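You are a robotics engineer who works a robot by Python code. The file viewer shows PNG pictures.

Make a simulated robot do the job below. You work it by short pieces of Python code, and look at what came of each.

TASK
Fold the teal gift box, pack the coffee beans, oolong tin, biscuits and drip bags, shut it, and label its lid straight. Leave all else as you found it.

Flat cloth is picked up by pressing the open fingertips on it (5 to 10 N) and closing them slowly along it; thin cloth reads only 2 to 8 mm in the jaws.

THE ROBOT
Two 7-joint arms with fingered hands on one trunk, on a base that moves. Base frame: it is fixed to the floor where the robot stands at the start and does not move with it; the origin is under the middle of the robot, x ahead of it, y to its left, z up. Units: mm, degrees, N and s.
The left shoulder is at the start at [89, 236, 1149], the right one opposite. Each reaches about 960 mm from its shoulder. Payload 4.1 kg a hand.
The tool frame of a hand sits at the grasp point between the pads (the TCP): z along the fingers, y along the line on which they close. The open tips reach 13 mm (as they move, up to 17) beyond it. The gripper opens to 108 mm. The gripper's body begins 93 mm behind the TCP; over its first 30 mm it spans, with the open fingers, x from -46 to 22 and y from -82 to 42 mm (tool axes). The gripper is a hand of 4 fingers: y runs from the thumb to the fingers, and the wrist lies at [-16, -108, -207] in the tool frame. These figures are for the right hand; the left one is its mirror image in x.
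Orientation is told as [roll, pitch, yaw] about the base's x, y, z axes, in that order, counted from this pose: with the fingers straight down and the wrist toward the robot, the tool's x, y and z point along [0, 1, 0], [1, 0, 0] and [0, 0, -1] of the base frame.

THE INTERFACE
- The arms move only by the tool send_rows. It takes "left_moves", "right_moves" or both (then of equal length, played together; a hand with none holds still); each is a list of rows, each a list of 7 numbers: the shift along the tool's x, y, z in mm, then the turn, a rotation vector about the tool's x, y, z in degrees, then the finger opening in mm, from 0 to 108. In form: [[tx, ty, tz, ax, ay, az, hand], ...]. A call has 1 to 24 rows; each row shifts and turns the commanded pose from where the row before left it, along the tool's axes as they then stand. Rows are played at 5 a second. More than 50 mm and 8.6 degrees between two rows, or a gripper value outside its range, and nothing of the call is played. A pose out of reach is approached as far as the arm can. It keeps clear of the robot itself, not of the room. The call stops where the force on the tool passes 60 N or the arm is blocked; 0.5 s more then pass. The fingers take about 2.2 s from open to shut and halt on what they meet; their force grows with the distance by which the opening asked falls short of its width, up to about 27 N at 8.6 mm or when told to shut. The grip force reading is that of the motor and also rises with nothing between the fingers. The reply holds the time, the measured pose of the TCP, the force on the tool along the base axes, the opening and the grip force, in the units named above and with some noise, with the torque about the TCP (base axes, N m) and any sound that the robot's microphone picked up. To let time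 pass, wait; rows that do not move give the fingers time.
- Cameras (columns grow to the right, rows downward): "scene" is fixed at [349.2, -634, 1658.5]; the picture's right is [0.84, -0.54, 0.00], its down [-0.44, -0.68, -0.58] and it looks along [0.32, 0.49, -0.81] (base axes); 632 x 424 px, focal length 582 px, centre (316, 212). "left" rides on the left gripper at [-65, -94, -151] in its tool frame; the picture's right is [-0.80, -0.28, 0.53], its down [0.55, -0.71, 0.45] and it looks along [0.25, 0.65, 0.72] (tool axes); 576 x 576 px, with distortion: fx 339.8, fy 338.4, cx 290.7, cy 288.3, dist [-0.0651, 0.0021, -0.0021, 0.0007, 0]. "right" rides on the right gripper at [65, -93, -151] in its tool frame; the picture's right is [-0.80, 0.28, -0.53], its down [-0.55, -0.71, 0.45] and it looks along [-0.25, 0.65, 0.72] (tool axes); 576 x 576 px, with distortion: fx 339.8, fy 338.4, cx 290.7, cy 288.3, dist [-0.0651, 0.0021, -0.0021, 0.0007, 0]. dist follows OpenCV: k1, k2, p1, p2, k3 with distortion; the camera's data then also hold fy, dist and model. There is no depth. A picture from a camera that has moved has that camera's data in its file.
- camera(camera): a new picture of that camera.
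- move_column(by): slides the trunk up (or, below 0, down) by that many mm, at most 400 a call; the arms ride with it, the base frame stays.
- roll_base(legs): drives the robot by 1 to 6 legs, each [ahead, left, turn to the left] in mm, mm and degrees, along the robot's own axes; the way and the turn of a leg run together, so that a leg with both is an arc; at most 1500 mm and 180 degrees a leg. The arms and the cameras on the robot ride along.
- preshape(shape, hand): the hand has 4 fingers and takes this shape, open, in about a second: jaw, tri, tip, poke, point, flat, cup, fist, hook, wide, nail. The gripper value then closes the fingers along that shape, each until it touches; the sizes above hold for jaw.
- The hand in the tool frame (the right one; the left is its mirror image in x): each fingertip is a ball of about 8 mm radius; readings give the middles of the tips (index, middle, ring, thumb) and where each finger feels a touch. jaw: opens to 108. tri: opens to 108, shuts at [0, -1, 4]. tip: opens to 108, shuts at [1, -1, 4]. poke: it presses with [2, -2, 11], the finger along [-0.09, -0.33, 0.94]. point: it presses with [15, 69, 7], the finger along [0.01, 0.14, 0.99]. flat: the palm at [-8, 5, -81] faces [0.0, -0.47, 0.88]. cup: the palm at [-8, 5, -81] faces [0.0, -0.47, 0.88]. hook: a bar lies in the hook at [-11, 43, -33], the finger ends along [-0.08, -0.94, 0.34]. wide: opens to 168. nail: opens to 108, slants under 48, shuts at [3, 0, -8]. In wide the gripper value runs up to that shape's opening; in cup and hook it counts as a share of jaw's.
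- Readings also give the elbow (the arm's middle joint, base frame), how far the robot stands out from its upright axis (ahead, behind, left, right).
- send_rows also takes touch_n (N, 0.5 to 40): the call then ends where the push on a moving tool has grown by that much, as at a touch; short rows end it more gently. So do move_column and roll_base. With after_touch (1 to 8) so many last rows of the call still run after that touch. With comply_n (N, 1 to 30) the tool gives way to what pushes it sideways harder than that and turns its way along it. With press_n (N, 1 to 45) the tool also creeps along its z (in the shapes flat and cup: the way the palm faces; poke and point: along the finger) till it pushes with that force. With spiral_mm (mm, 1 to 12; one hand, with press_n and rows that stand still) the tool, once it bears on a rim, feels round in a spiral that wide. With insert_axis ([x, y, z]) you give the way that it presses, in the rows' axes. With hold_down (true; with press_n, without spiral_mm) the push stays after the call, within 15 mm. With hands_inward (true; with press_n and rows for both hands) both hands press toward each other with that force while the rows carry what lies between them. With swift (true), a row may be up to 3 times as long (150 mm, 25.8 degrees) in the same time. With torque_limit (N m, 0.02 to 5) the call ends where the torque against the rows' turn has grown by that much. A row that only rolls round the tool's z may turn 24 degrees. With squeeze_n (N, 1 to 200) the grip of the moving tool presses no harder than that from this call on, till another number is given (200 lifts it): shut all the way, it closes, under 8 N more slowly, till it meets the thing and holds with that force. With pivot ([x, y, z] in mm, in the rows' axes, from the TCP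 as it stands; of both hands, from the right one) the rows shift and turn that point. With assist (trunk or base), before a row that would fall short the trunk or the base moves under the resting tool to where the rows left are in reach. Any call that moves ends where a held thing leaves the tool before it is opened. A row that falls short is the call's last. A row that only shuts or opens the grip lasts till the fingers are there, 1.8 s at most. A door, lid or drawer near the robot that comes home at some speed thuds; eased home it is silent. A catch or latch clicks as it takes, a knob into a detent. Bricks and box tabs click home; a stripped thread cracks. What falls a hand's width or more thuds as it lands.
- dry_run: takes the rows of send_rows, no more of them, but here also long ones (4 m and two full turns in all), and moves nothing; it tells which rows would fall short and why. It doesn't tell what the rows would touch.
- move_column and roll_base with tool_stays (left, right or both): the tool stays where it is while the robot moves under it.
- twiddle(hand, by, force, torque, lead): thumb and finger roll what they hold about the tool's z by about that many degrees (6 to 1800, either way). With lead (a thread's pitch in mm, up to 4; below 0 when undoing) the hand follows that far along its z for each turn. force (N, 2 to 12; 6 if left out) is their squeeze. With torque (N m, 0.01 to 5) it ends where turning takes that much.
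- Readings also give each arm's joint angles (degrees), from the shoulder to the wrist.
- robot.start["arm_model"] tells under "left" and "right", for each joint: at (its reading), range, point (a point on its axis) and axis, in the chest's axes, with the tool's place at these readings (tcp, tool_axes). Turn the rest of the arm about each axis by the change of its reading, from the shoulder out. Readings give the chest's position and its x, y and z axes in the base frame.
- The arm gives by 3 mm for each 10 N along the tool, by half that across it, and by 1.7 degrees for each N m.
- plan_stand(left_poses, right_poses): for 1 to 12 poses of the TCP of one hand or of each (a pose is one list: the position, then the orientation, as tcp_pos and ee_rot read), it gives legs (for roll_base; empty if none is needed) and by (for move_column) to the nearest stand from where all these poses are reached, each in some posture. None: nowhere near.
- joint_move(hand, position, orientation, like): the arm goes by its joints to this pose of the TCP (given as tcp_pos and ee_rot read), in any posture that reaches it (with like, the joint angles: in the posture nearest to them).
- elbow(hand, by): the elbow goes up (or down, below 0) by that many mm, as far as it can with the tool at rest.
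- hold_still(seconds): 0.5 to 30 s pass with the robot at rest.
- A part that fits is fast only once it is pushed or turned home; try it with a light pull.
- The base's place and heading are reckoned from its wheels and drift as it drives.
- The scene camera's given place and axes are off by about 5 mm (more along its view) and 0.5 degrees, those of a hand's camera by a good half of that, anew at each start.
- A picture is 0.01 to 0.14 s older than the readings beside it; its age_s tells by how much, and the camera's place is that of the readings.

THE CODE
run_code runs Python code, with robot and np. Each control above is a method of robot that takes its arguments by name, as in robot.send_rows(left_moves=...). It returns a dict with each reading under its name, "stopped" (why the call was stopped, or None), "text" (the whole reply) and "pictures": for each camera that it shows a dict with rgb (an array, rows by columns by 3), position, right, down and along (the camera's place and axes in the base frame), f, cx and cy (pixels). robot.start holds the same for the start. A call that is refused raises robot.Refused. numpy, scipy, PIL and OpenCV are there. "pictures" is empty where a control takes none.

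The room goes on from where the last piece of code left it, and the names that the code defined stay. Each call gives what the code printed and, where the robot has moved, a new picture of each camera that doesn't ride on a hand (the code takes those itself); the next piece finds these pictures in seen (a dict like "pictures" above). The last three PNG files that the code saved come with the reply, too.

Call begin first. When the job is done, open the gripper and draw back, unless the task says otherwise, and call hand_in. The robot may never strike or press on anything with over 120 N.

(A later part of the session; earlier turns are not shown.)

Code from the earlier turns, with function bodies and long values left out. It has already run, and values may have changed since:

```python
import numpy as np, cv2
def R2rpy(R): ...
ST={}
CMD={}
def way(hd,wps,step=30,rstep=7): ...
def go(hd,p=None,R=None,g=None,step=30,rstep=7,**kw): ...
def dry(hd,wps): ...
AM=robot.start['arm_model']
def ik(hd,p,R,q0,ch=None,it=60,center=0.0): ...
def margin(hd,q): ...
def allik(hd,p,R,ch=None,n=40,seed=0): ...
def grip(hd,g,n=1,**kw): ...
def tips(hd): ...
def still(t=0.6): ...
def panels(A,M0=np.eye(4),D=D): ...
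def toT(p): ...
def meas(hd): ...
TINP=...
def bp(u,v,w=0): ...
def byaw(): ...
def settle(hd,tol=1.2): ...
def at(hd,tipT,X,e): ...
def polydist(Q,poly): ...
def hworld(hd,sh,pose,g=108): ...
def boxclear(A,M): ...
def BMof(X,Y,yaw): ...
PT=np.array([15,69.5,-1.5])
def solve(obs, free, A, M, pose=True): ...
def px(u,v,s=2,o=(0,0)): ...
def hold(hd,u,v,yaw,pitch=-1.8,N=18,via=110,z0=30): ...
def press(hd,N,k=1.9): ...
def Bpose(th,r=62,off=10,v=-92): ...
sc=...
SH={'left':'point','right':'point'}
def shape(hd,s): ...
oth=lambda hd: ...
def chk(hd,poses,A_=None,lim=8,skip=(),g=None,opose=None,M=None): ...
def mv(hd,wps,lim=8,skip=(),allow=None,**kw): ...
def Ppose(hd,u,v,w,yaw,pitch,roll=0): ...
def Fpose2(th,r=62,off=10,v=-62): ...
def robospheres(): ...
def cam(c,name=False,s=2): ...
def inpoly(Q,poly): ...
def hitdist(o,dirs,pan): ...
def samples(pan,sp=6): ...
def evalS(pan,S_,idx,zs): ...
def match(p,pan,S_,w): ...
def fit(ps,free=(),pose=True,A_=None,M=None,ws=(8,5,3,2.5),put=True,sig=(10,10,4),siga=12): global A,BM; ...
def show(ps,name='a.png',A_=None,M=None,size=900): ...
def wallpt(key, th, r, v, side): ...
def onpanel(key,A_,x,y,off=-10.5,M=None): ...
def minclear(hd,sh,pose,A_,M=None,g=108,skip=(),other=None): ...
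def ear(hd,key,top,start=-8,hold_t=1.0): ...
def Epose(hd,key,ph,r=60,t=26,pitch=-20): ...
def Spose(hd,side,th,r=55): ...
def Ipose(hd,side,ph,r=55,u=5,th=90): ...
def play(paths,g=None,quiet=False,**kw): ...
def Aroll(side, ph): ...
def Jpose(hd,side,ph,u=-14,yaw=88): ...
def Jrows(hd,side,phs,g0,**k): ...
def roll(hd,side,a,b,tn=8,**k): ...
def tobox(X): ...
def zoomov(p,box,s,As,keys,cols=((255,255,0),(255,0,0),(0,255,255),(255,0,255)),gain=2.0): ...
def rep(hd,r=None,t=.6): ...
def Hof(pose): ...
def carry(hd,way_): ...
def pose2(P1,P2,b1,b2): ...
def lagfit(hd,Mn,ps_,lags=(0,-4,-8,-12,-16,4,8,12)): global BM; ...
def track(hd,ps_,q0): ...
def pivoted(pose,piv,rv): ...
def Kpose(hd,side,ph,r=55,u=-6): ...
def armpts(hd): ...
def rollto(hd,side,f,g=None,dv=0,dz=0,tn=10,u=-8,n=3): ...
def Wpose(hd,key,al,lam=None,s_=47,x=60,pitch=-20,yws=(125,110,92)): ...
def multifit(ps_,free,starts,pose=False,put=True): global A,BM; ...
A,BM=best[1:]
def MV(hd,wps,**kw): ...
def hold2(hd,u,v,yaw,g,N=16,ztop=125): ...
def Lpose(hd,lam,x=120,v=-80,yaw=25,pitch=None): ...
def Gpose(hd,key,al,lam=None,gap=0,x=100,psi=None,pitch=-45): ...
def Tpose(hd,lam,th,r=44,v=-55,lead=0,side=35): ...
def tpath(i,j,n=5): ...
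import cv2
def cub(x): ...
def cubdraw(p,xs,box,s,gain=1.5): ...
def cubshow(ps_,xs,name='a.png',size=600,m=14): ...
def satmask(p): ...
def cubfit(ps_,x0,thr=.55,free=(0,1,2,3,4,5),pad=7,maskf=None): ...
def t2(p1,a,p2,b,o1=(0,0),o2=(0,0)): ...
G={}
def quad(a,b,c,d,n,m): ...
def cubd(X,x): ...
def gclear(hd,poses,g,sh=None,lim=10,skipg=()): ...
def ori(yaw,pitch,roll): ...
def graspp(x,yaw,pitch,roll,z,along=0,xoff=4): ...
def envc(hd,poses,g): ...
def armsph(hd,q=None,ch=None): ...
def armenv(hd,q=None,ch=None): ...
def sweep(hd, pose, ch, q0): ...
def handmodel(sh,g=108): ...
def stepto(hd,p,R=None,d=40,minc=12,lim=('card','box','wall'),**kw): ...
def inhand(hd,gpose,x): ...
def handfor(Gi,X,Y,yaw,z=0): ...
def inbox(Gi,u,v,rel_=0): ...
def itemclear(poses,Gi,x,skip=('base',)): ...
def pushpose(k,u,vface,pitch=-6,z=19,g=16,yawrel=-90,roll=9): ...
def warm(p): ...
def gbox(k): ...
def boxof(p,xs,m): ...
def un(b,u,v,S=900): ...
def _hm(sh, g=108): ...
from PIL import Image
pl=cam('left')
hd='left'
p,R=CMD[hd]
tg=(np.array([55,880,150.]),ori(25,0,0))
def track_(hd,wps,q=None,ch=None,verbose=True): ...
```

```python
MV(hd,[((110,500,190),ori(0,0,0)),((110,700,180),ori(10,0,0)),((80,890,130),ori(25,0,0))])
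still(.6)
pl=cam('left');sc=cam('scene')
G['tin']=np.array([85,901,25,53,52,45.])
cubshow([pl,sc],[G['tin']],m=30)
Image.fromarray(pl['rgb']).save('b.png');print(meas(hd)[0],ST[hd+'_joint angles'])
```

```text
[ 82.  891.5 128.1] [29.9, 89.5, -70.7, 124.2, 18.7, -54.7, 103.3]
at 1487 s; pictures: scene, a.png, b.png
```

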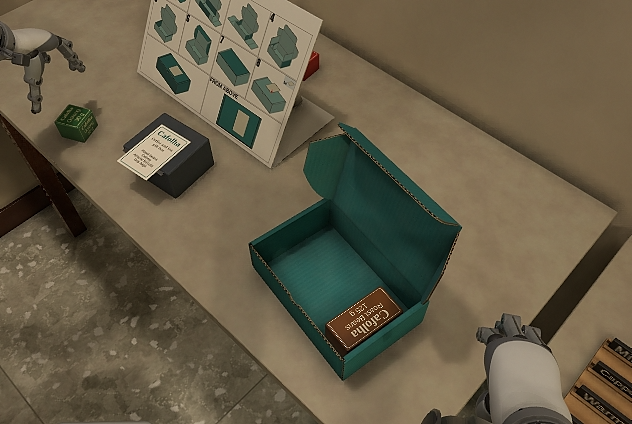

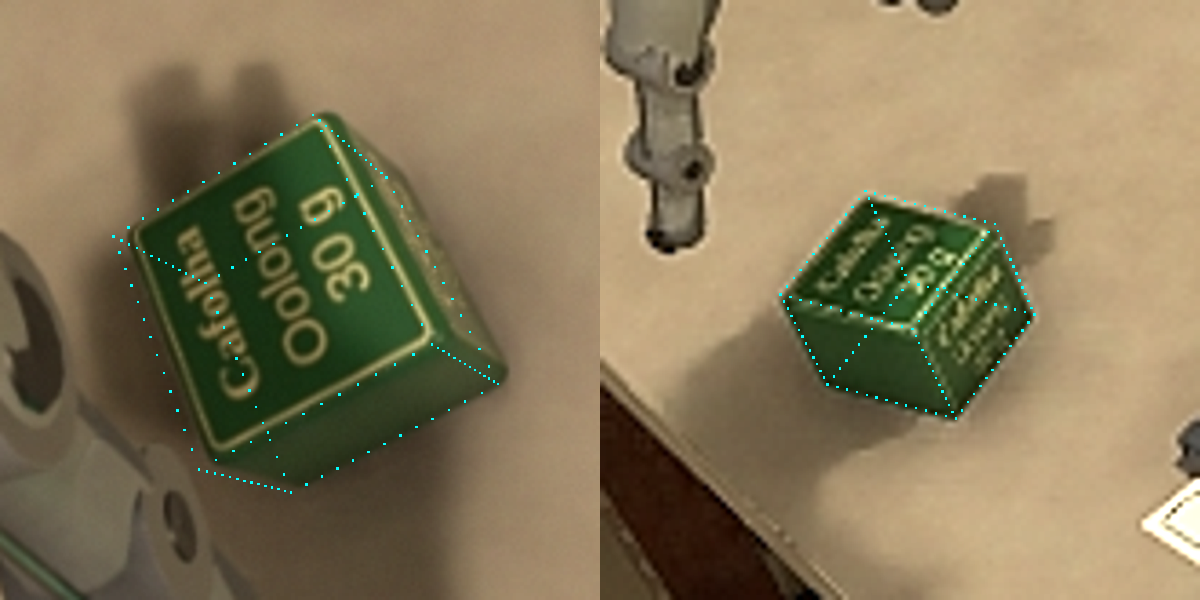

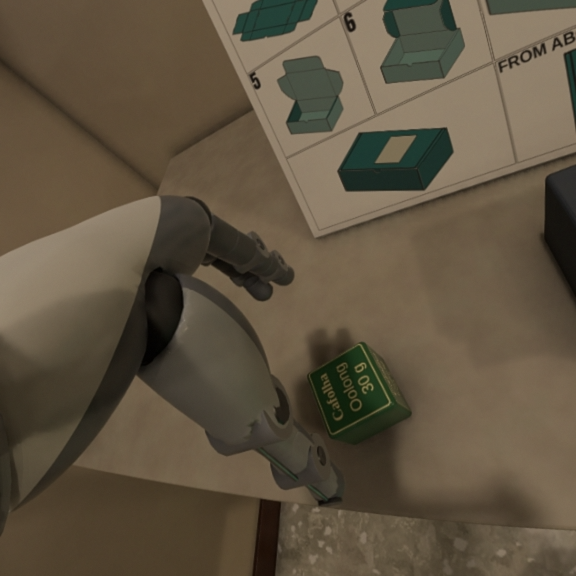

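```python
def green(p):
    f=cv2.GaussianBlur(p['rgb'].astype(np.float32),(0,0),.6);return f[...,1]>f[...,0]*0.98
x=cubfit([pl,sc],G['tin'],maskf=green);x1=cubfit([pl],x,maskf=green,free=(0,1,2))
cubshow([pl,sc],[x1],m=20)
G['tin']=x1
for roll in(0,5,10):
  for pitch in (0,6,-6):
    gp=graspp(x1,x1[2],pitch,roll,26,xoff=0);Gi=inhand(hd,gp,x1)
    for u,v in((10,70),(15,70),(20,70),(10,76),(0,76)):
        tp=inbox(Gi,u,v);up_=[(tp[0]+[0,0,z],tp[1]) for z in(0,15,30,50,70,90,105)]
        c=chk(hd,up_,g=70,lim=30);c2=chk(hd,up_,g=52,lim=30)
        print(roll,pitch,u,v,{k:v_[:2] for k,v_ in c.items() if k not in('base','table')})
```

```text
[ 84.9 900.4  25.3  52.7  47.8  44. ] med 0.43
[ 84.9 900.4  25.2  52.7  47.8  44. ] med 0.37
0 0 10 70 {'B': (-0.0, 'm1'), 'FL': (25.0, 'r2'), 'BL': (14.0, 'r1'), 'L': (16.0, 'r1'), 'Ls': (10.0, 'r1'), 'Li': (7.0, 'r1'), 'lid': (1.0, 'm1'), 'WL': (15.0, 'palm0')}
0 0 15 70 {'B': (-5.0, 'm1'), 'FL': (28.0, 'r2'), 'BL': (14.0, 'r1'), 'L': (16.0, 'r1'), 'Ls': (10.0, 'r1'), 'Li': (7.0, 'r1'), 'lid': (-4.0, 'm1'), 'WL': (13.0, 'palm0')}
0 0 20 70 {'B': (-10.0, 'm1'), 'BL': (14.0, 'r1'), 'L': (16.0, 'r1'), 'Ls': (10.0, 'r1'), 'Li': (7.0, 'r1'), 'lid': (-9.0, 'm1'), 'WL': (11.0, 'palm0')}
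0 0 10 76 {'B': (-0.0, 'm1'), 'FL': (20.0, 'r2'), 'BL': (8.0, 'r1'), 'L': (10.0, 'r1'), 'Ls': (5.0, 'r2'), 'Li': (1.0, 'r1'), 'lid': (1.0, 'm1'), 'WL': (10.0, 'palm0')}
0 0 0 76 {'F': (26.0, 't1'), 'B': (10.0, 'm1'), 'FL': (16.0, 'r2'), 'BL': (8.0, 'r1'), 'L': (10.0, 'r1'), 'Ls': (5.0, 'r2'), 'Li': (1.0, 'r1'), 'lid': (11.0, 'm1'), 'WL': (16.0, 'palm0')}
0 6 10 70 {'B': (-4.0, 'm1'), 'FL': (27.0, 'r2'), 'BL': (14.0, 'r1'), 'L': (16.0, 'r1'), 'Ls': (10.0, 'r2'), 'Li': (7.0, 'r1'), 'lid': (-4.0, 'm1'), 'WL': (10.0, 'palm0')}
0 6 15 70 {'B': (-9.0, 'm1'), 'BL': (14.0, 'r1'), 'L': (16.0, 'r1'), 'Ls': (10.0, 'r2'), 'Li': (7.0, 'r1'), 'lid': (-9.0, 'm1'), 'WL': (9.0, 'palm0')}
0 6 20 70 {'B': (-11.0, 'm1'), 'BL': (14.0, 'r1'), 'L': (16.0, 'r1'), 'Ls': (10.0, 'r2'), 'Li': (7.0, 'r1'), 'lid': (-10.0, 'm1'), 'WL': (7.0, 'palm0')}
0 6 10 76 {'B': (-4.0, 'm1'), 'FL': (23.0, 'r2'), 'BL': (8.0, 'r1'), 'L': (10.0, 'r1'), 'Ls': (4.0, 'r1'), 'Li': (1.0, 'r1'), 'lid': (-4.0, 'm1'), 'WL': (5.0, 'palm0')}
0 6 0 76 {'F': (29.0, 't2'), 'B': (6.0, 'm1'), 'FL': (17.0, 'r2'), 'BL': (8.0, 'r1'), 'L': (10.0, 'r1'), 'Ls': (4.0, 'r1'), 'Li': (1.0, 'r1'), 'lid': (6.0, 'm1'), 'WL': (11.0, 'palm0')}
0 -6 10 70 {'B': (4.0, 'm1'), 'FL': (23.0, 'r2'), 'BL': (14.0, 'r1'), 'L': (16.0, 'r1'), 'Ls': (10.0, 'r1'), 'Li': (7.0, 'r1'), 'lid': (4.0, 'm1'), 'WL': (21.0, 'palm0')}
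0 -6 15 70 {'B': (-1.0, 'm1'), 'FL': (25.0, 'r2'), 'BL': (14.0, 'r1'), 'L': (16.0, 'r1'), 'Ls': (10.0, 'r1'), 'Li': (7.0, 'r1'), 'lid': (-0.0, 'm1'), 'WL': (18.0, 'palm0')}
0 -6 20 70 {'B': (-6.0, 'm1'), 'FL': (28.0, 'r2'), 'BL': (14.0, 'r1'), 'L': (16.0, 'r1'), 'Ls': (10.0, 'r1'), 'Li': (7.0, 'r1'), 'lid': (-5.0, 'm1'), 'WL': (15.0, 'palm0')}
0 -6 10 76 {'B': (4.0, 'm1'), 'FL': (18.0, 'r2'), 'BL': (8.0, 'r1'), 'L': (10.0, 'r1'), 'Ls': (4.0, 'r1'), 'Li': (1.0, 'r1'), 'lid': (4.0, 'm1'), 'WL': (16.0, 'palm0')}
0 -6 0 76 {'F': (21.0, 't1'), 'B': (14.0, 'm1'), 'FL': (15.0, 'r2'), 'BL': (9.0, 'r1'), 'L': (10.0, 'r1'), 'Ls': (4.0, 'r1'), 'Li': (1.0, 'r1'), 'lid': (14.0, 'm1'), 'WL': (23.0, 'palm0')}
5 0 10 70 {'B': (-0.0, 'm1'), 'FL': (29.0, 'r2'), 'BL': (18.0, 'r1'), 'L': (20.0, 'r1'), 'Ls': (14.0, 'r1'), 'Li': (11.0, 'r1'), 'lid': (1.0, 'm1'), 'WL': (22.0, 'palm0')}
5 0 15 70 {'B': (-5.0, 'm1'), 'BL': (18.0, 'r1'), 'L': (20.0, 'r1'), 'Ls': (14.0, 'r1'), 'Li': (11.0, 'r1'), 'lid': (-4.0, 'm1'), 'WL': (20.0, 'palm0')}
5 0 20 70 {'B': (-10.0, 'm1'), 'BL': (18.0, 'r1'), 'L': (20.0, 'r1'), 'Ls': (14.0, 'r1'), 'Li': (11.0, 'r1'), 'lid': (-9.0, 'm1'), 'WL': (18.0, 'palm0')}
5 0 10 76 {'B': (-0.0, 'm1'), 'FL': (24.0, 'r2'), 'BL': (12.0, 'r1'), 'L': (14.0, 'r1'), 'Ls': (8.0, 'r1'), 'Li': (5.0, 'r1'), 'lid': (1.0, 'm1'), 'WL': (17.0, 'palm0')}
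5 0 0 76 {'F': (26.0, 't1'), 'B': (10.0, 'm1'), 'FL': (20.0, 'r2'), 'BL': (12.0, 'r1'), 'L': (14.0, 'r1'), 'Ls': (8.0, 'r1'), 'Li': (5.0, 'r1'), 'lid': (11.0, 'm1'), 'WL': (23.0, 'palm0')}
5 6 10 70 {'B': (-4.0, 'm1'), 'BL': (18.0, 'r1'), 'L': (20.0, 'r1'), 'Ls': (14.0, 'r2'), 'Li': (11.0, 'r1'), 'lid': (-4.0, 'm1'), 'WL': (18.0, 'palm0')}
5 6 15 70 {'B': (-9.0, 'm1'), 'BL': (18.0, 'r1'), 'L': (20.0, 'r1'), 'Ls': (14.0, 'r2'), 'Li': (11.0, 'r1'), 'lid': (-9.0, 'm1'), 'WL': (16.0, 'palm0')}
5 6 20 70 {'B': (-11.0, 'm1'), 'BL': (18.0, 'r1'), 'L': (20.0, 'r1'), 'Ls': (14.0, 'r2'), 'Li': (11.0, 'r1'), 'lid': (-10.0, 'm1'), 'WL': (15.0, 'palm0')}
5 6 10 76 {'B': (-4.0, 'm1'), 'FL': (27.0, 'r2'), 'BL': (12.0, 'r1'), 'L': (14.0, 'r1'), 'Ls': (8.0, 'r2'), 'Li': (5.0, 'r1'), 'lid': (-4.0, 'm1'), 'WL': (13.0, 'palm0')}
5 6 0 76 {'F': (29.0, 't2'), 'B': (6.0, 'm1'), 'FL': (22.0, 'r2'), 'BL': (12.0, 'r1'), 'L': (14.0, 'r1'), 'Ls': (8.0, 'r2'), 'Li': (5.0, 'r1'), 'lid': (6.0, 'm1'), 'WL': (17.0, 'palm0')}
5 -6 10 70 {'B': (4.0, 'm1'), 'FL': (27.0, 'r2'), 'BL': (18.0, 'r1'), 'L': (20.0, 'r1'), 'Ls': (13.0, 'r1'), 'Li': (11.0, 'r1'), 'lid': (4.0, 'm1'), 'WL': (27.0, 'r1')}
5 -6 15 70 {'B': (-1.0, 'm1'), 'FL': (29.0, 'r2'), 'BL': (18.0, 'r1'), 'L': (20.0, 'r1'), 'Ls': (13.0, 'r1'), 'Li': (11.0, 'r1'), 'lid': (-1.0, 'm1'), 'WL': (24.0, 'r1')}
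5 -6 20 70 {'B': (-6.0, 'm1'), 'BL': (18.0, 'r1'), 'L': (20.0, 'r1'), 'Ls': (13.0, 'r1'), 'Li': (11.0, 'r1'), 'lid': (-5.0, 'm1'), 'WL': (22.0, 'r1')}
5 -6 10 76 {'B': (4.0, 'm1'), 'FL': (22.0, 'r2'), 'BL': (12.0, 'r1'), 'L': (14.0, 'r1'), 'Ls': (7.0, 'r1'), 'Li': (5.0, 'r1'), 'lid': (4.0, 'm1'), 'WL': (22.0, 'r1')}
5 -6 0 76 {'F': (21.0, 't1'), 'B': (14.0, 'm1'), 'FL': (19.0, 'r2'), 'BL': (13.0, 'r1'), 'L': (14.0, 'r1'), 'Ls': (7.0, 'r1'), 'Li': (5.0, 'r1'), 'lid': (14.0, 'm1'), 'WL': (27.0, 'r1')}
10 0 10 70 {'B': (-0.0, 'm1'), 'BL': (22.0, 'r1'), 'L': (24.0, 'r1'), 'Ls': (17.0, 'r1'), 'Li': (15.0, 'r1'), 'lid': (1.0, 'm1'), 'WL': (28.0, 'r1')}
10 0 15 70 {'B': (-5.0, 'm1'), 'BL': (22.0, 'r1'), 'L': (24.0, 'r1'), 'Ls': (17.0, 'r1'), 'Li': (15.0, 'r1'), 'lid': (-4.0, 'm1'), 'WL': (25.0, 'r1')}
10 0 20 70 {'B': (-10.0, 'm1'), 'BL': (22.0, 'r1'), 'L': (24.0, 'r1'), 'Ls': (17.0, 'r1'), 'Li': (15.0, 'r1'), 'lid': (-8.0, 'm1'), 'WL': (23.0, 'r1')}
10 0 10 76 {'B': (-0.0, 'm1'), 'FL': (28.0, 'r2'), 'BL': (16.0, 'r1'), 'L': (18.0, 'r1'), 'Ls': (11.0, 'r1'), 'Li': (9.0, 'r1'), 'lid': (1.0, 'm1'), 'WL': (23.0, 'r1')}
10 0 0 76 {'F': (26.0, 't1'), 'B': (10.0, 'm1'), 'FL': (25.0, 'r2'), 'BL': (16.0, 'r1'), 'L': (18.0, 'r1'), 'Ls': (11.0, 'r1'), 'Li': (9.0, 'r1'), 'lid': (11.0, 'm1'), 'WL': (28.0, 'r1')}
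10 6 10 70 {'B': (-4.0, 'm1'), 'BL': (22.0, 'r1'), 'L': (24.0, 'r1'), 'Ls': (18.0, 'r1'), 'Li': (15.0, 'r1'), 'lid': (-4.0, 'm1'), 'WL': (26.0, 'palm0')}
10 6 15 70 {'B': (-9.0, 'm1'), 'BL': (22.0, 'r1'), 'L': (24.0, 'r1'), 'Ls': (18.0, 'r1'), 'Li': (15.0, 'r1'), 'lid': (-9.0, 'm1'), 'WL': (23.0, 'r1')}
10 6 20 70 {'B': (-11.0, 'm1'), 'BL': (22.0, 'r1'), 'L': (24.0, 'r1'), 'Ls': (18.0, 'r1'), 'Li': (15.0, 'r1'), 'lid': (-10.0, 'm1'), 'WL': (21.0, 'r1')}
10 6 10 76 {'B': (-4.0, 'm1'), 'BL': (16.0, 'r1'), 'L': (18.0, 'r1'), 'Ls': (12.0, 'r1'), 'Li': (9.0, 'r1'), 'lid': (-4.0, 'm1'), 'WL': (20.0, 'r1')}
10 6 0 76 {'F': (29.0, 't2'), 'B': (6.0, 'm1'), 'FL': (26.0, 'r2'), 'BL': (16.0, 'r1'), 'L': (18.0, 'r1'), 'Ls': (12.0, 'r1'), 'Li': (9.0, 'r1'), 'lid': (6.0, 'm1'), 'WL': (24.0, 'palm0')}
10 -6 10 70 {'B': (4.0, 'm1'), 'BL': (23.0, 'r1'), 'L': (24.0, 'r1'), 'Ls': (17.0, 'r1'), 'Li': (15.0, 'r1'), 'lid': (4.0, 'm1')}
10 -6 15 70 {'B': (-1.0, 'm1'), 'BL': (23.0, 'r1'), 'L': (24.0, 'r1'), 'Ls': (17.0, 'r1'), 'Li': (15.0, 'r1'), 'lid': (-1.0, 'm1'), 'WL': (28.0, 'r1')}
10 -6 20 70 {'B': (-6.0, 'm1'), 'BL': (22.0, 'r1'), 'L': (24.0, 'r1'), 'Ls': (17.0, 'r1'), 'Li': (15.0, 'r1'), 'lid': (-6.0, 'm1'), 'WL': (25.0, 'r1')}
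10 -6 10 76 {'B': (4.0, 'm1'), 'FL': (26.0, 'r2'), 'BL': (17.0, 'r1'), 'L': (18.0, 'r1'), 'Ls': (11.0, 'r1'), 'Li': (9.0, 'r1'), 'lid': (4.0, 'm1'), 'WL': (25.0, 'r1')}
10 -6 0 76 {'F': (21.0, 't1'), 'B': (14.0, 'm1'), 'FL': (23.0, 'r2'), 'BL': (17.0, 'r1'), 'L': (18.0, 'r1'), 'Ls': (11.0, 'r1'), 'Li': (9.0, 'r1'), 'lid': (14.0, 'm1'), 'WL': (30.0, 'm1')}
at 1487 s; pictures: a.png
```

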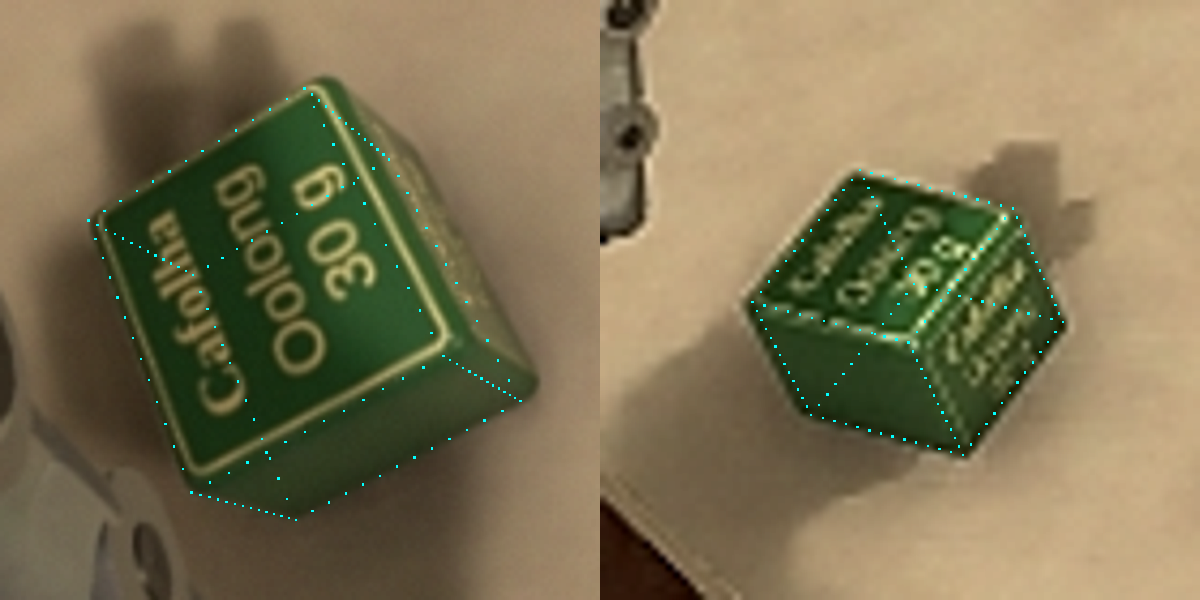

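```python
x1=np.array([85.5,898.8,25.2,53,52,45.]);G['tin']=x1
gp=graspp(x1,x1[2],-6,5,25,xoff=0)
grip(hd,85)
print(gclear(hd,[(gp[0]+[0,0,z],gp[1]) for z in(60,40,20,0)],85,lim=30))
MV(hd,[(gp[0]+[0,0,60],gp[1])]);settle(hd)
MV(hd,[gp],step=10,touch_n=4);settle(hd)
pl=cam('left');Image.fromarray(pl['rgb']).save('b.png')
print(tips(hd).round())
grip(hd,0,n=2,squeeze_n=10);rep(hd)
print(tips(hd).round(),meas(hd)[0]-gp[0])
pl=cam('left');Image.fromarray(pl['rgb']).save('a.png')
```

```text
left grip 85 -> 85.7 0.1 [[-8.8, 50.3, 4.4], [9.1, 50.2, 4.4], [26.6, -7.9, -59.7], [6.0, -50.0, 2.8]]
{'tin': (10, 'i1', 3)}
[[135. 913.  28.]
 [128. 929.  29.]
 [ 64. 912.  88.]
 [ 39. 883.  20.]]
left grip 0 -> 51.4 10.4 [[-9.7, 32.0, 5.1], [8.8, 32.7, 4.5], [27.6, -8.2, -62.1], [2.6, -36.0, 3.1]]
F [-0.1  0.2  0. ] w 51.3 0.0 gf 9.8 [[-8.8, 25.7, 4.2], [8.7, 26.1, 3.3], None, [2.3, -29.7, 3.1]] tcp [-196.7  610.6   27.5] []
[[119. 904.  26.]
 [112. 921.  27.]
 [ 66. 912.  97.]
 [ 53. 886.  21.]] [ 0.9  0.3 -0.5]
at 1500 s; pictures: scene, b.png, a.png
```

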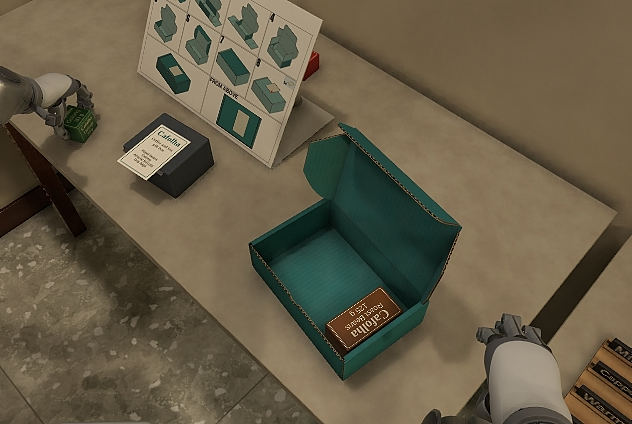

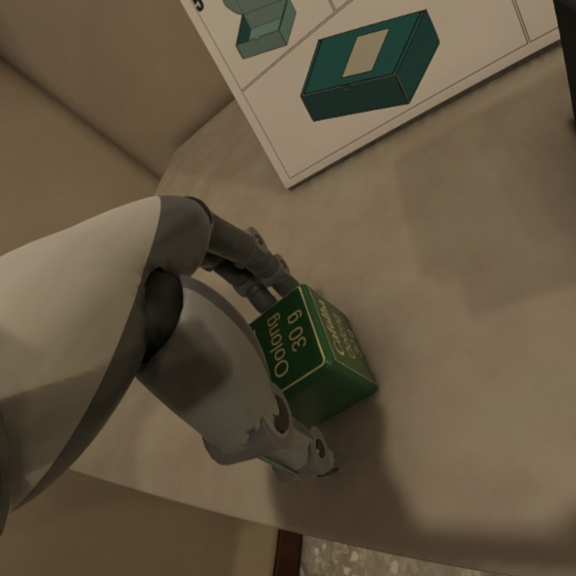

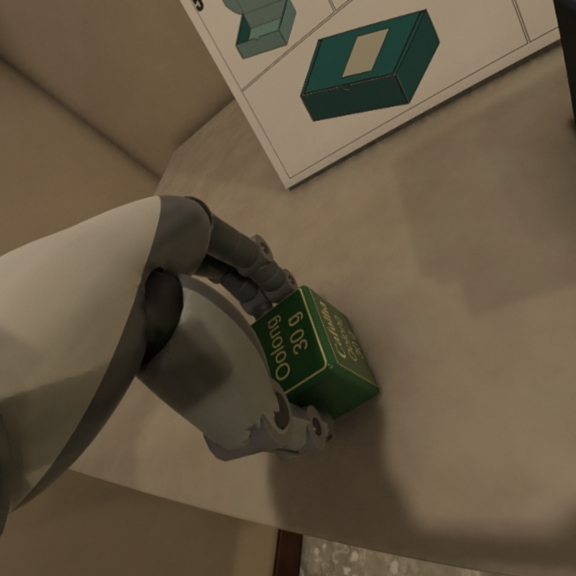

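```python
x1=np.array([85.6,898.5,25.2,53,52,45.]);xt=x1.copy();del G['tin']
Gi=inhand(hd,meas(hd),x1)
MV(hd,[(CMD[hd][0]+[0,0,25],None)],step=10)
X=bp(-35,70)
wps=[handfor(Gi,90,890,25,120),handfor(Gi,115,700,10,135),handfor(Gi,115,500,0,130),handfor(Gi,X[0],X[1],byaw(),110)]
ps_=way(hd,wps,10,4)
print(chk(hd,ps_,g=52,lim=25),itemclear(ps_,Gi,x1));track_(hd,wps)
tp=inbox(Gi,2,73)
wps2=[wps[-1],(tp[0]+[-8,0,70],tp[1]),(tp[0]+[0,0,35],tp[1]),tp]
dry(hd,wps+wps2[1:]);
```

```text
{} {}
[ 87. 896.  84.] 0.0 [ 26.  81. -72. 118.   6. -62. 106.] 26 307 446 156
[ 89. 893. 116.] 0.0 [ 28.  84. -71. 122.  10. -64. 105.] 22 321 454 179
[ 91. 890. 148.] 0.0 [ 31.  86. -70. 126.  14. -66. 103.] 18 334 464 204
[ 96. 852. 150.] 0.0 [ 33.  83. -71. 128.  13. -70. 101.] 16 334 435 195
[101. 814. 154.] 0.0 [ 35.  79. -71. 130.  13. -73.  99.] 14 333 408 189
[106. 776. 156.] 0.0 [ 37.  75. -72. 131.  13. -77.  98.] 13 332 381 189
[111. 738. 160.] 0.0 [ 40.  71. -73. 132.  13. -80.  96.] 12 331 355 191
[116. 700. 162.] 0.0 [ 42.  66. -74. 132.  14. -83.  94.] 12 329 331 193
[116. 667. 162.] 0.0 [ 44.  62. -75. 132.  13. -87.  94.] 12 330 308 192
[116. 633. 161.] 0.0 [ 45.  57. -76. 131.  13. -90.  94.] 13 331 287 191
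[116. 600. 160.] 0.0 [ 47.  52. -77. 130.  13. -92.  94.] 14 331 267 191
[116. 567. 159.] 0.0 [ 49.  48. -78. 129.  13. -94.  94.] 15 332 249 195
[116. 533. 158.] 0.0 [ 50.  43. -79. 127.  13. -96.  93.] 17 332 233 202
[116. 500. 158.] 0.0 [ 52.  39. -80. 125.  14. -97.  93.] 18 333 219 207
[122. 468. 154.] 0.0 [ 54.  34. -81. 121.  14. -96.  92.] 19 330 201 199
[129. 435. 150.] 0.0 [ 55.  30. -81. 117.  15. -95.  92.] 20 328 185 193
[135. 403. 146.] 0.0 [ 57.  26. -82. 113.  15. -93.  91.] 22 329 173 189
[142. 370. 142.] 0.0 [ 58.  23. -82. 108.  16. -91.  90.] 24 333 160 186
[148. 338. 138.] 0.0 [ 60.  19. -83. 103.  16. -89.  88.] 26 338 147 185
every row is in reach
left fingertips at the last pose, as now bent (base frame): [[663.0, -199.0, 808.0], [663.0, -181.0, 809.0], [618.0, -172.0, 882.0], [596.0, -190.0, 803.0]]
at 1501 s; pictures: scene
```

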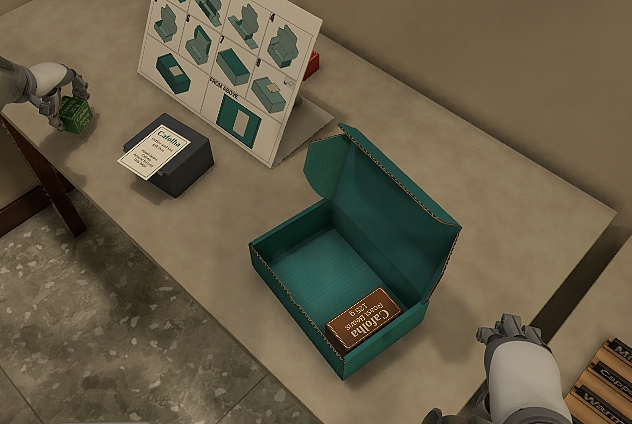

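```python
MV(hd,wps,step=20);settle(hd);rep(hd)
pl=cam('left');sc=cam('scene')
fit([pl],[],put=False)
show([pl,sc],size=750)
def heldx(hd,Gi,x):
    M=Hof(meas(hd))@Gi;return np.array([M[0,3],M[1,3],np.degrees(np.arctan2(M[1,0],M[0,0])),*x[3:6],M[2,3]])
cubshow([pl,sc],[heldx(hd,Gi,x1)],name='b.png',m=25)
ps_=way(hd,wps2[1:],8,4);print(chk(hd,ps_,g=52,lim=25),chk(hd,ps_,g=70,lim=25),itemclear(ps_,Gi,x1))
```

```text
F [ 0.1 -0.2 -0.7] w 50.5 0.0 gf 10.0 [[-8.7, 25.8, 4.0], [9.8, 25.4, 4.6], None, [3.1, -30.8, 2.9]] tcp [-34.6  69.4 137.5] []
fit [168.2 264.5 -10.4] {} [79] med 0.19
{'Li': (8.0, 'r1', 15), 'lid': (15.0, 'm1', 14), 'B': (15.0, 'm1', 14), 'Ls': (10.0, 'r1', 14), 'BL': (15.0, 'r1', 15), 'L': (17.0, 'r1', 15), 'base': (15.0, 'ttip', 15), 'table': (16.0, 'ttip', 15), 'FL': (22.0, 'r2', 15)} {'B': (11.0, 'm1', 14), 'lid': (11.0, 'm1', 14), 'Li': (8.0, 'r1', 15), 'Ls': (10.0, 'r1', 14), 'BL': (15.0, 'r1', 15), 'L': (17.0, 'r1', 15), 'base': (14.0, 'ttip', 15), 'F': (24.0, 't1', 14), 'table': (16.0, 'ttip', 15), 'FL': (22.0, 'r2', 15)} {}
at 1513 s; pictures: scene, a.png, b.png
```

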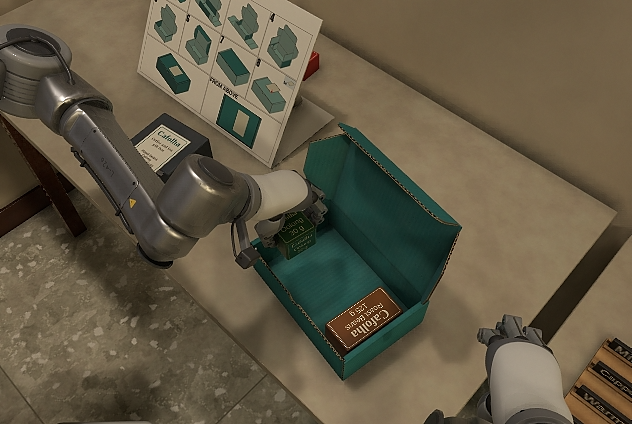

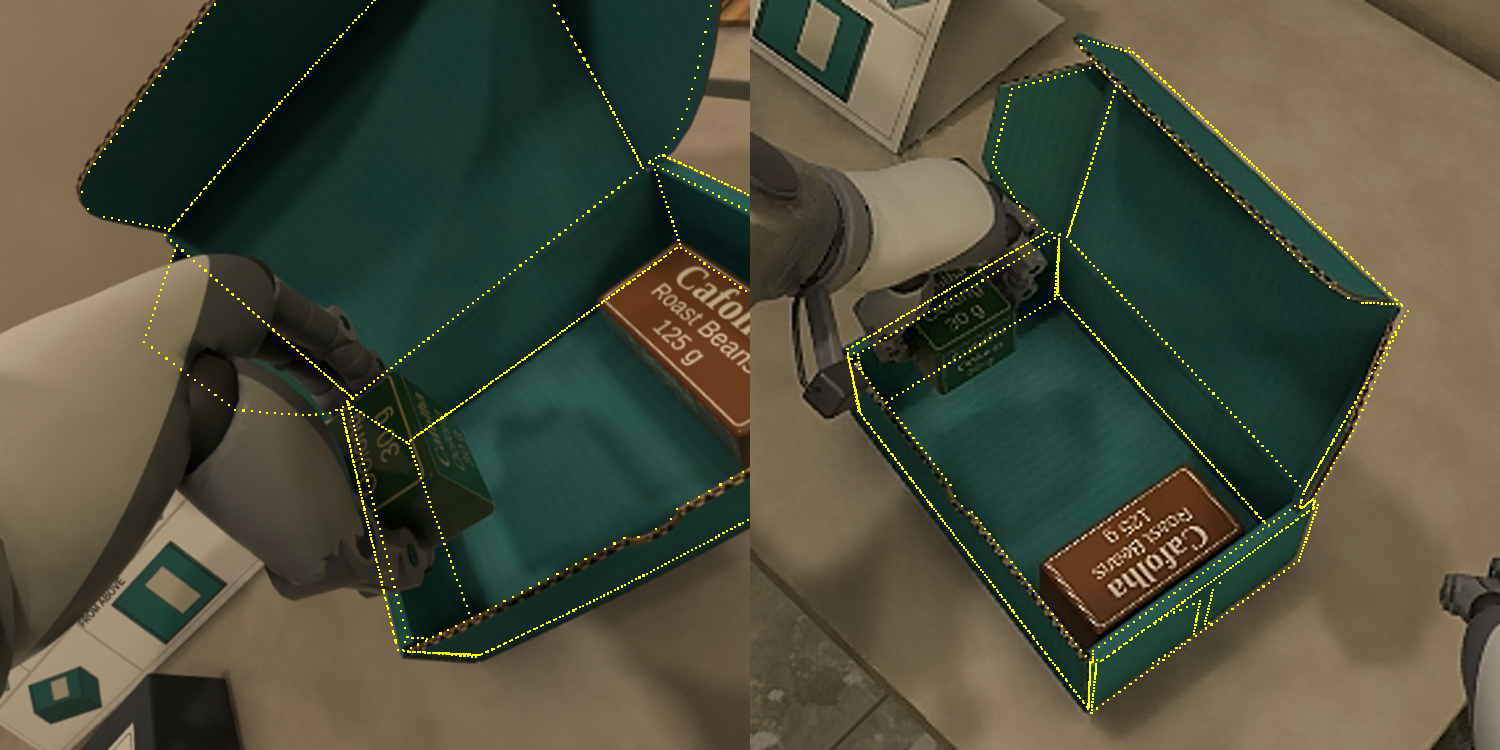

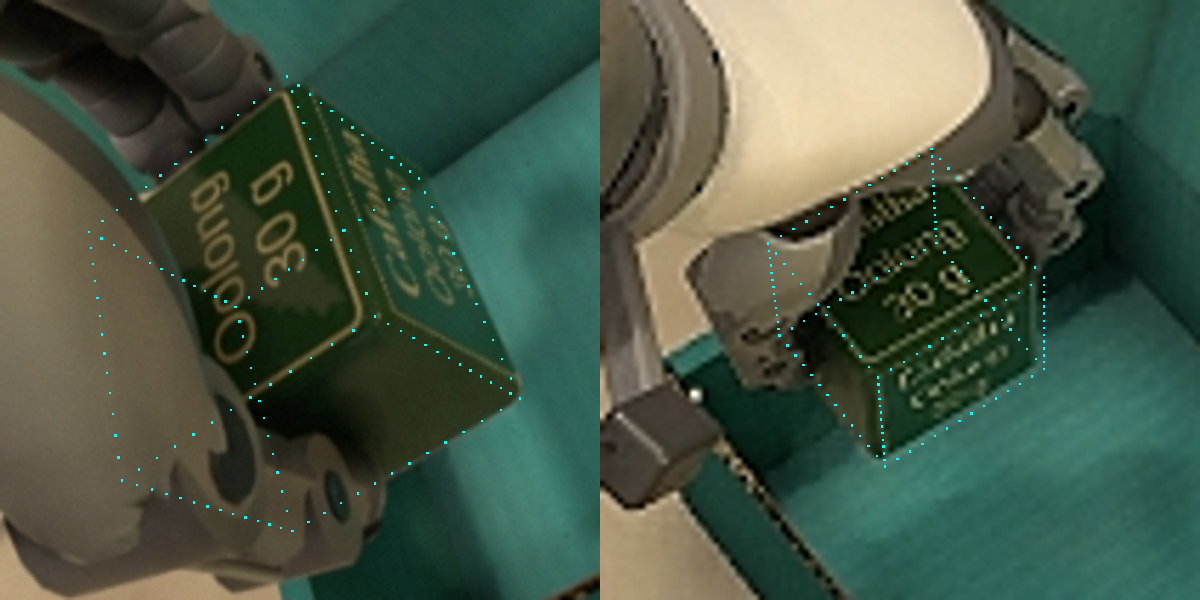

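```python
BM=BMof(168.8,263.6,-10.4)
tp=inbox(Gi,3,73)
MV(hd,[(tp[0]+[-10,0,75],tp[1]),(tp[0]+[0,0,30],tp[1]),(tp[0]+[0,0,6],tp[1])],step=8,touch_n=3,allow=4)
settle(hd)
r=go(hd,tp[0]+[0,0,-3],step=1.5,touch_n=2);rep(hd,r)
xh=heldx(hd,Gi,x1);print(xh)
pl=cam('left');cubshow([pl],[xh],name='b.png',m=60)
```

```text
t=1521.7 stop=stopped in row 5 (left hand): the force on the tool changed by as much
  left p=[185.9 333.2  30.4] r=[  5.4  -5.8 -10.1] F=[-0.2  0.7 -0.3] w=50.0 gf=10.0 q=[ 55  14 -88  84  11 -73  90]
  > left_touch: [[-9.4, 24.8, 4.0], [10.6, 26.0, 2.7], -, [3.1, -30.9, 3.3]]
F [-0.1  0.5  0.5] w 50.0 0.0 gf 9.9 [[-9.4, 26.0, 3.9], [10.1, 26.0, 4.6], None, [2.8, -30.2, 3.6]] tcp [ 4.3 71.5 30.3] []
[185.3 333.4 -10.3  53.   52.   45.    2.8]
at 1522 s; pictures: scene, b.png
```

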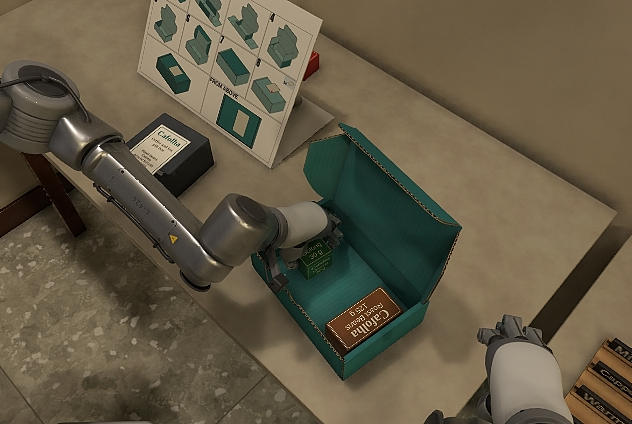

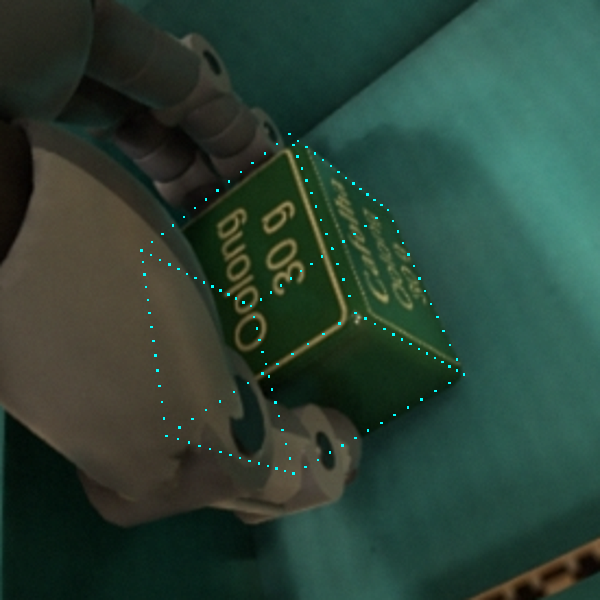

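```python
grip(hd,70,n=2)
G['tin']=np.array([*xh[:6],2.]);gbox('tin')
p0=CMD[hd][0]
MV(hd,[(p0+[0,0,45],None),(p0+[-25,0,110],None)],step=10,touch_n=3,allow=4)
print(PT)
for yaw in (0,-15,-30,15):
  for pitch in (0,-10,10,20):
    for roll in (0,10):
        R=ori(byaw()+yaw,pitch,roll)
        ps_=[at(hd,PT,bp(u,73,z),R) for u,z in((-42,100),(-42,60),(-42,22),(-20,22),(0,22),(16,22),(8,60),(0,100))]
        SH[hd]='point';c=chk(hd,ps_,g=108,lim=30);SH[hd]='tri'
        print(yaw,pitch,roll,{k:v_ for k,v_ in c.items() if k not in('base','table') and v_[0]<15})
```

```text
left grip 70 -> 70.0 0.0 [[-9.1, 42.8, 5.2], [8.7, 42.7, 3.7], [26.4, -7.8, -60.5], [5.5, -43.4, 2.1]]
tin centre [ 3.6 71.6] yaw 0.1 u -23.0 30.0 v 46.0 98.0
[15.  69.5 -1.5]
0 0 0 {'F': (-10.0, 't1', 4), 'FL': (-3.0, 'r0', 2), 'L': (-1.0, 'r0', 2), 'Ls': (-8.0, 'r0', 3), 'Li': (-9.0, 'r0', 3)}
0 0 10 {'F': (-10.0, 't1', 4), 'FL': (5.0, 'r1', 2), 'L': (8.0, 'r1', 2), 'Ls': (2.0, 'r0', 2), 'Li': (-1.0, 'r1', 3)}
0 -10 0 {'F': (-13.0, 't0', 5), 'FL': (-3.0, 'r0', 3), 'L': (-1.0, 'r0', 3), 'Ls': (-8.0, 'r0', 3), 'Li': (-10.0, 'r0', 3)}
0 -10 10 {'F': (-13.0, 't0', 5), 'FL': (5.0, 'r1', 3), 'L': (8.0, 'r1', 3), 'Ls': (3.0, 'r0', 3), 'Li': (-1.0, 'r1', 3)}
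0 10 0 {'F': (-9.0, 'm1', 2), 'FL': (-2.0, 'r0', 2), 'L': (-0.0, 'r0', 2), 'Ls': (-7.0, 'r0', 2), 'Li': (-9.0, 'r0', 2)}
0 10 10 {'F': (-9.0, 'r1', 2), 'L': (8.0, 'r1', 2), 'Ls': (1.0, 'r1', 2), 'Li': (-1.0, 'r1', 2), 'FL': (5.0, 'r1', 2)}
0 20 0 {'F': (-9.0, 'm1', 2), 'FL': (-2.0, 'r1', 2), 'L': (0.0, 'r0', 2), 'Ls': (-7.0, 'r0', 2), 'Li': (-9.0, 'r1', 2), 'BL': (11.0, 'r1', 5)}
0 20 10 {'F': (-9.0, 'm1', 2), 'Ls': (1.0, 'r1', 2), 'Li': (-1.0, 'r1', 2), 'FL': (6.0, 'r1', 2), 'L': (8.0, 'r1', 2)}
-15 0 0 {'F': (-12.0, 't1', 4), 'FL': (-9.0, 'r0', 2), 'L': (-9.0, 'r1', 2), 'Ls': (-10.0, 'r0', 2), 'Li': (-8.0, 'mtip', 4), 'BL': (7.0, 'r1', 5)}
-15 0 10 {'F': (-12.0, 't1', 4), 'FL': (-8.0, 'r1', 3), 'L': (-8.0, 'r2', 3), 'Ls': (-8.0, 'r2', 4), 'Li': (-9.0, 'r0', 2), 'BL': (12.0, 'r1', 5)}
-15 -10 0 {'F': (-12.0, 't0', 5), 'FL': (-9.0, 'r0', 4), 'L': (-10.0, 'r0', 2), 'Ls': (-8.0, 'r0', 2), 'Li': (-8.0, 'm2', 4), 'BL': (13.0, 'r1', 5)}
-15 -10 10 {'F': (-14.0, 't0', 5), 'FL': (-9.0, 'r1', 3), 'L': (-8.0, 'r1', 3), 'Ls': (-9.0, 'r0', 3), 'Li': (-10.0, 'r0', 3)}
-15 10 0 {'F': (-11.0, 't1', 3), 'FL': (-9.0, 'r1', 3), 'L': (-9.0, 'r1', 2), 'Ls': (-8.0, 'r0', 2), 'Li': (-5.0, 'r0', 2), 'BL': (3.0, 'r1', 5)}
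-15 10 10 {'F': (-11.0, 't1', 3), 'FL': (-4.0, 'r1', 2), 'L': (-4.0, 'r2', 3), 'Ls': (-9.0, 'r1', 3), 'Li': (-9.0, 'r1', 2), 'BL': (10.0, 'r1', 5)}
-15 20 0 {'F': (-7.0, 'm2', 2), 'FL': (-6.0, 'r1', 2), 'L': (-7.0, 'r1', 2), 'Ls': (-9.0, 'r0', 2), 'Li': (-7.0, 'r1', 2), 'BL': (3.0, 'r1', 5)}
-15 20 10 {'F': (-6.0, 't2', 2), 'Ls': (-5.0, 'r1', 2), 'Li': (-6.0, 'r1', 2), 'FL': (3.0, 'r1', 2), 'L': (2.0, 'r1', 2), 'BL': (11.0, 'r1', 5)}
-30 0 0 {'F': (-9.0, 't1', 3), 'FL': (-12.0, 't1', 4), 'L': (-11.0, 't0', 4), 'Ls': (-13.0, 't0', 4), 'Li': (-11.0, 't1', 4), 'BL': (-4.0, 'r1', 5)}
-30 0 10 {'F': (-11.0, 't1', 3), 'FL': (-9.0, 'r1', 2), 'L': (-8.0, 'r1', 2), 'Ls': (-11.0, 't0', 4), 'Li': (-11.0, 't1', 4), 'BL': (1.0, 'r1', 5)}
-30 -10 0 {'F': (-10.0, 't1', 3), 'L': (-12.0, 't1', 4), 'Ls': (-10.0, 't1', 6), 'Li': (-11.0, 't1', 4), 'FL': (-11.0, 't1', 5), 'BL': (1.0, 'r1', 5)}
-30 -10 10 {'F': (-12.0, 't1', 4), 'Ls': (-12.0, 't0', 5), 'Li': (-11.0, 't1', 4), 'FL': (-13.0, 't0', 5), 'L': (-11.0, 't0', 5), 'BL': (3.0, 'r1', 5)}
-30 10 0 {'F': (-8.0, 't1', 3), 'FL': (-9.0, 'r1', 2), 'L': (-9.0, 'r0', 2), 'Ls': (-8.0, 'r0', 2), 'Li': (-10.0, 't1', 4), 'BL': (-4.0, 'r1', 5)}
-30 10 10 {'F': (-12.0, 't1', 3), 'FL': (-6.0, 'r1', 2), 'L': (-8.0, 'r1', 2), 'Ls': (-8.0, 'm2', 3), 'Li': (-8.0, 'r1', 2), 'BL': (4.0, 'r1', 5)}
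-30 20 0 {'F': (-10.0, 't1', 2), 'FL': (-7.0, 'r1', 2), 'L': (-9.0, 'r1', 2), 'Ls': (-9.0, 'r0', 2), 'Li': (-8.0, 'm1', 2), 'BL': (-3.0, 'r1', 5), 'WL': (7.0, 'palm0', 5)}
-30 20 10 {'F': (-10.0, 't2', 2), 'FL': (1.0, 'm2', 2), 'L': (-1.0, 'r1', 2), 'Ls': (-6.0, 'r1', 2), 'Li': (-7.0, 'r1', 2), 'BL': (6.0, 'r1', 5)}
15 0 0 {'F': (-10.0, 'm0', 2), 'FL': (9.0, 'r0', 3), 'L': (11.0, 'r0', 3), 'Ls': (4.0, 'r0', 3), 'Li': (2.0, 'r0', 3)}
15 0 10 {'F': (-12.0, 't1', 4), 'Ls': (13.0, 'r0', 3), 'Li': (10.0, 'r1', 3)}
15 -10 0 {'F': (-13.0, 't0', 5), 'FL': (10.0, 'r0', 3), 'L': (13.0, 'r0', 3), 'Ls': (6.0, 'r0', 3), 'Li': (4.0, 'r0', 3)}
15 -10 10 {'F': (-14.0, 't0', 5), 'Li': (12.0, 'r1', 3)}
15 10 0 {'F': (-10.0, 't1', 3), 'FL': (6.0, 'r0', 2), 'L': (9.0, 'r0', 2), 'Ls': (2.0, 'r0', 2), 'Li': (0.0, 'r0', 3)}
15 10 10 {'F': (-11.0, 't1', 3), 'Ls': (10.0, 'r1', 3), 'Li': (8.0, 'r1', 2), 'FL': (14.0, 'r1', 2)}
15 20 0 {'F': (-8.0, 'r1', 2), 'FL': (5.0, 'r1', 2), 'L': (7.0, 'r0', 2), 'Ls': (-0.0, 'r0', 2), 'Li': (-2.0, 'r0', 2)}
15 20 10 {'F': (-7.0, 'm1', 2), 'FL': (13.0, 'r1', 2), 'Ls': (8.0, 'r1', 2), 'Li': (6.0, 'r1', 2)}
at 1529 s; pictures: scene
```

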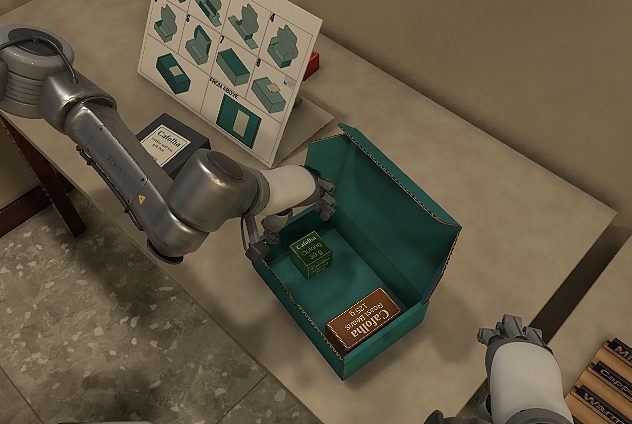

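```python
pl=cam('left');Image.fromarray(pl['rgb']).resize((864,864),Image.LANCZOS).save('b.png')
```

```text
at 1529 s; pictures: b.png
```

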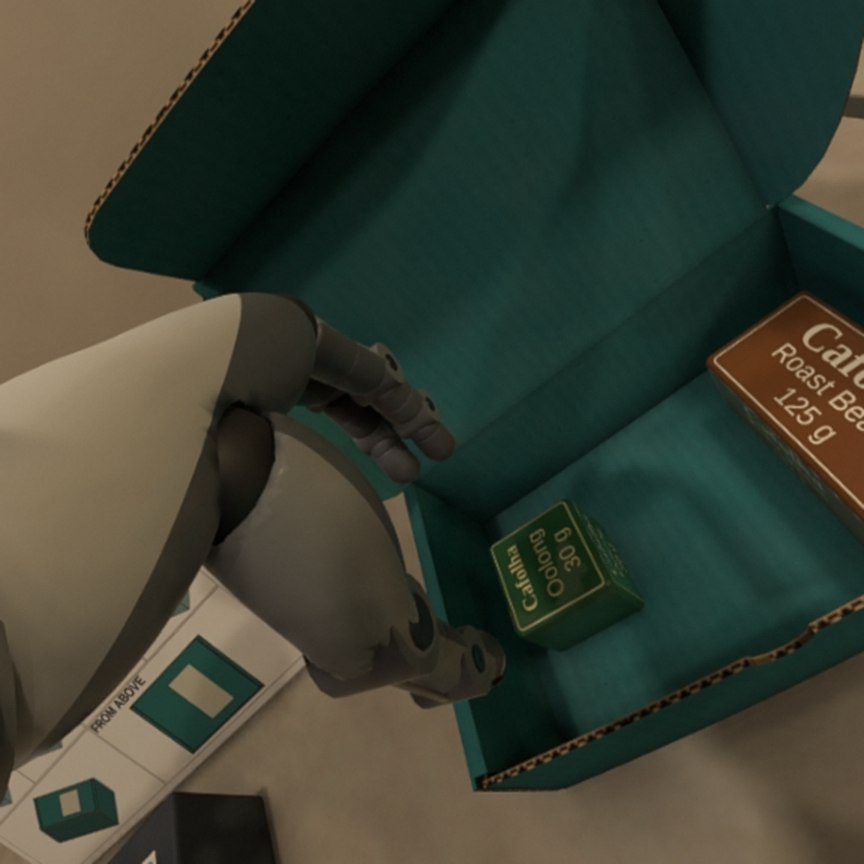

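```python
pan=panels(A,BM)
def pclear(n,X,rr,keys=None,pan_=None):
    best=(1e9,)
    for k,(Mk,poly) in (pan_ or pan).items():
        if k in('base',): continue
        d=polydist((X-Mk[:3,3])@Mk[:3,:3],poly)-rr;i=d.argmin()
        if d[i]<best[0]: best=(round(d[i],1),k,n[i])
    return best
res=[]
for sh_,g_,tipT in(('poke',108,(2.6,0,3)),('tip',0,(0,8,4))):
  for yaw in range(-90,91,15):
    for pitch in (-10,0,10,20):
      for roll in (-10,0,10,20):
        R=ori(byaw()+yaw,pitch,roll);w=(1e9,)
        for u,z in((-36,70),(-36,27),(-10,27),(15,27)):
            c=pclear(*hworld(hd,sh_,at(hd,tipT,bp(u,72,z),R),g_))
            if c[0]<w[0]: w=c+(u,z)
            if w[0]<0: break
        res.append((w,sh_,yaw,pitch,roll))
res.sort(key=lambda r:-r[0][0])
for r in res[:25]: print(r)
```

```text
((np.float64(14.4), 'Li', 't1', -36, 27), 'tip', -60, 20, 10)
((np.float64(13.0), 'F', 'r2', -36, 27), 'tip', 60, -10, 10)
((np.float64(12.9), 'lid', 'palm0', 15, 27), 'poke', -60, 20, 10)
((np.float64(12.2), 'Li', 't1', -36, 27), 'poke', -75, 20, 20)
((np.float64(11.9), 'Li', 'r1', -36, 27), 'tip', 45, 0, 20)
((np.float64(11.5), 'Li', 't1', -36, 27), 'poke', -75, 20, 10)
((np.float64(11.1), 'Li', 'r1', -36, 27), 'poke', 60, -10, 20)
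((np.float64(11.1), 'F', 't1', -36, 27), 'tip', -45, 20, 10)
((np.float64(10.9), 'F', 't1', -36, 27), 'poke', -60, 20, 20)
((np.float64(10.7), 'Li', 't1', -36, 27), 'tip', -75, 20, 20)
((np.float64(10.4), 'tuck', 'wrist', 15, 27), 'tip', 60, 0, 20)
((np.float64(9.8), 'Li', 't1', -36, 27), 'tip', -75, 20, 10)
((np.float64(9.7), 'WR', 'cam', 15, 27), 'tip', 60, -10, 20)
((np.float64(9.2), 'Li', 't1', -36, 27), 'poke', -90, 20, 10)
((np.float64(8.5), 'F', 't1', -36, 27), 'tip', -60, 20, 20)
((np.float64(8.5), 'F', 't1', -36, 27), 'tip', 45, -10, 20)
((np.float64(8.2), 'Li', 't1', -36, 27), 'tip', -45, 10, 0)
((np.float64(8.0), 'F', 't1', -36, 27), 'poke', -45, 20, 20)
((np.float64(7.7), 'lid', 'r0', 15, 27), 'tip', -30, 20, 10)
((np.float64(6.9), 'F', 't1', -36, 27), 'poke', -30, 20, 20)
((np.float64(6.8), 'Li', 't1', -36, 27), 'tip', -90, 20, 10)
((np.float64(6.6), 'F', 'r2', -36, 27), 'tip', 75, -10, 0)
((np.float64(6.4), 'Li', 'r1', -36, 27), 'tip', 60, 0, 10)
((np.float64(6.2), 'Li', 'r1', -36, 27), 'poke', 75, -10, 0)
((np.float64(6.2), 'Li', 't1', -36, 27), 'tip', -60, 10, 10)
at 1529 s; pictures: none, as the robot has not moved
```

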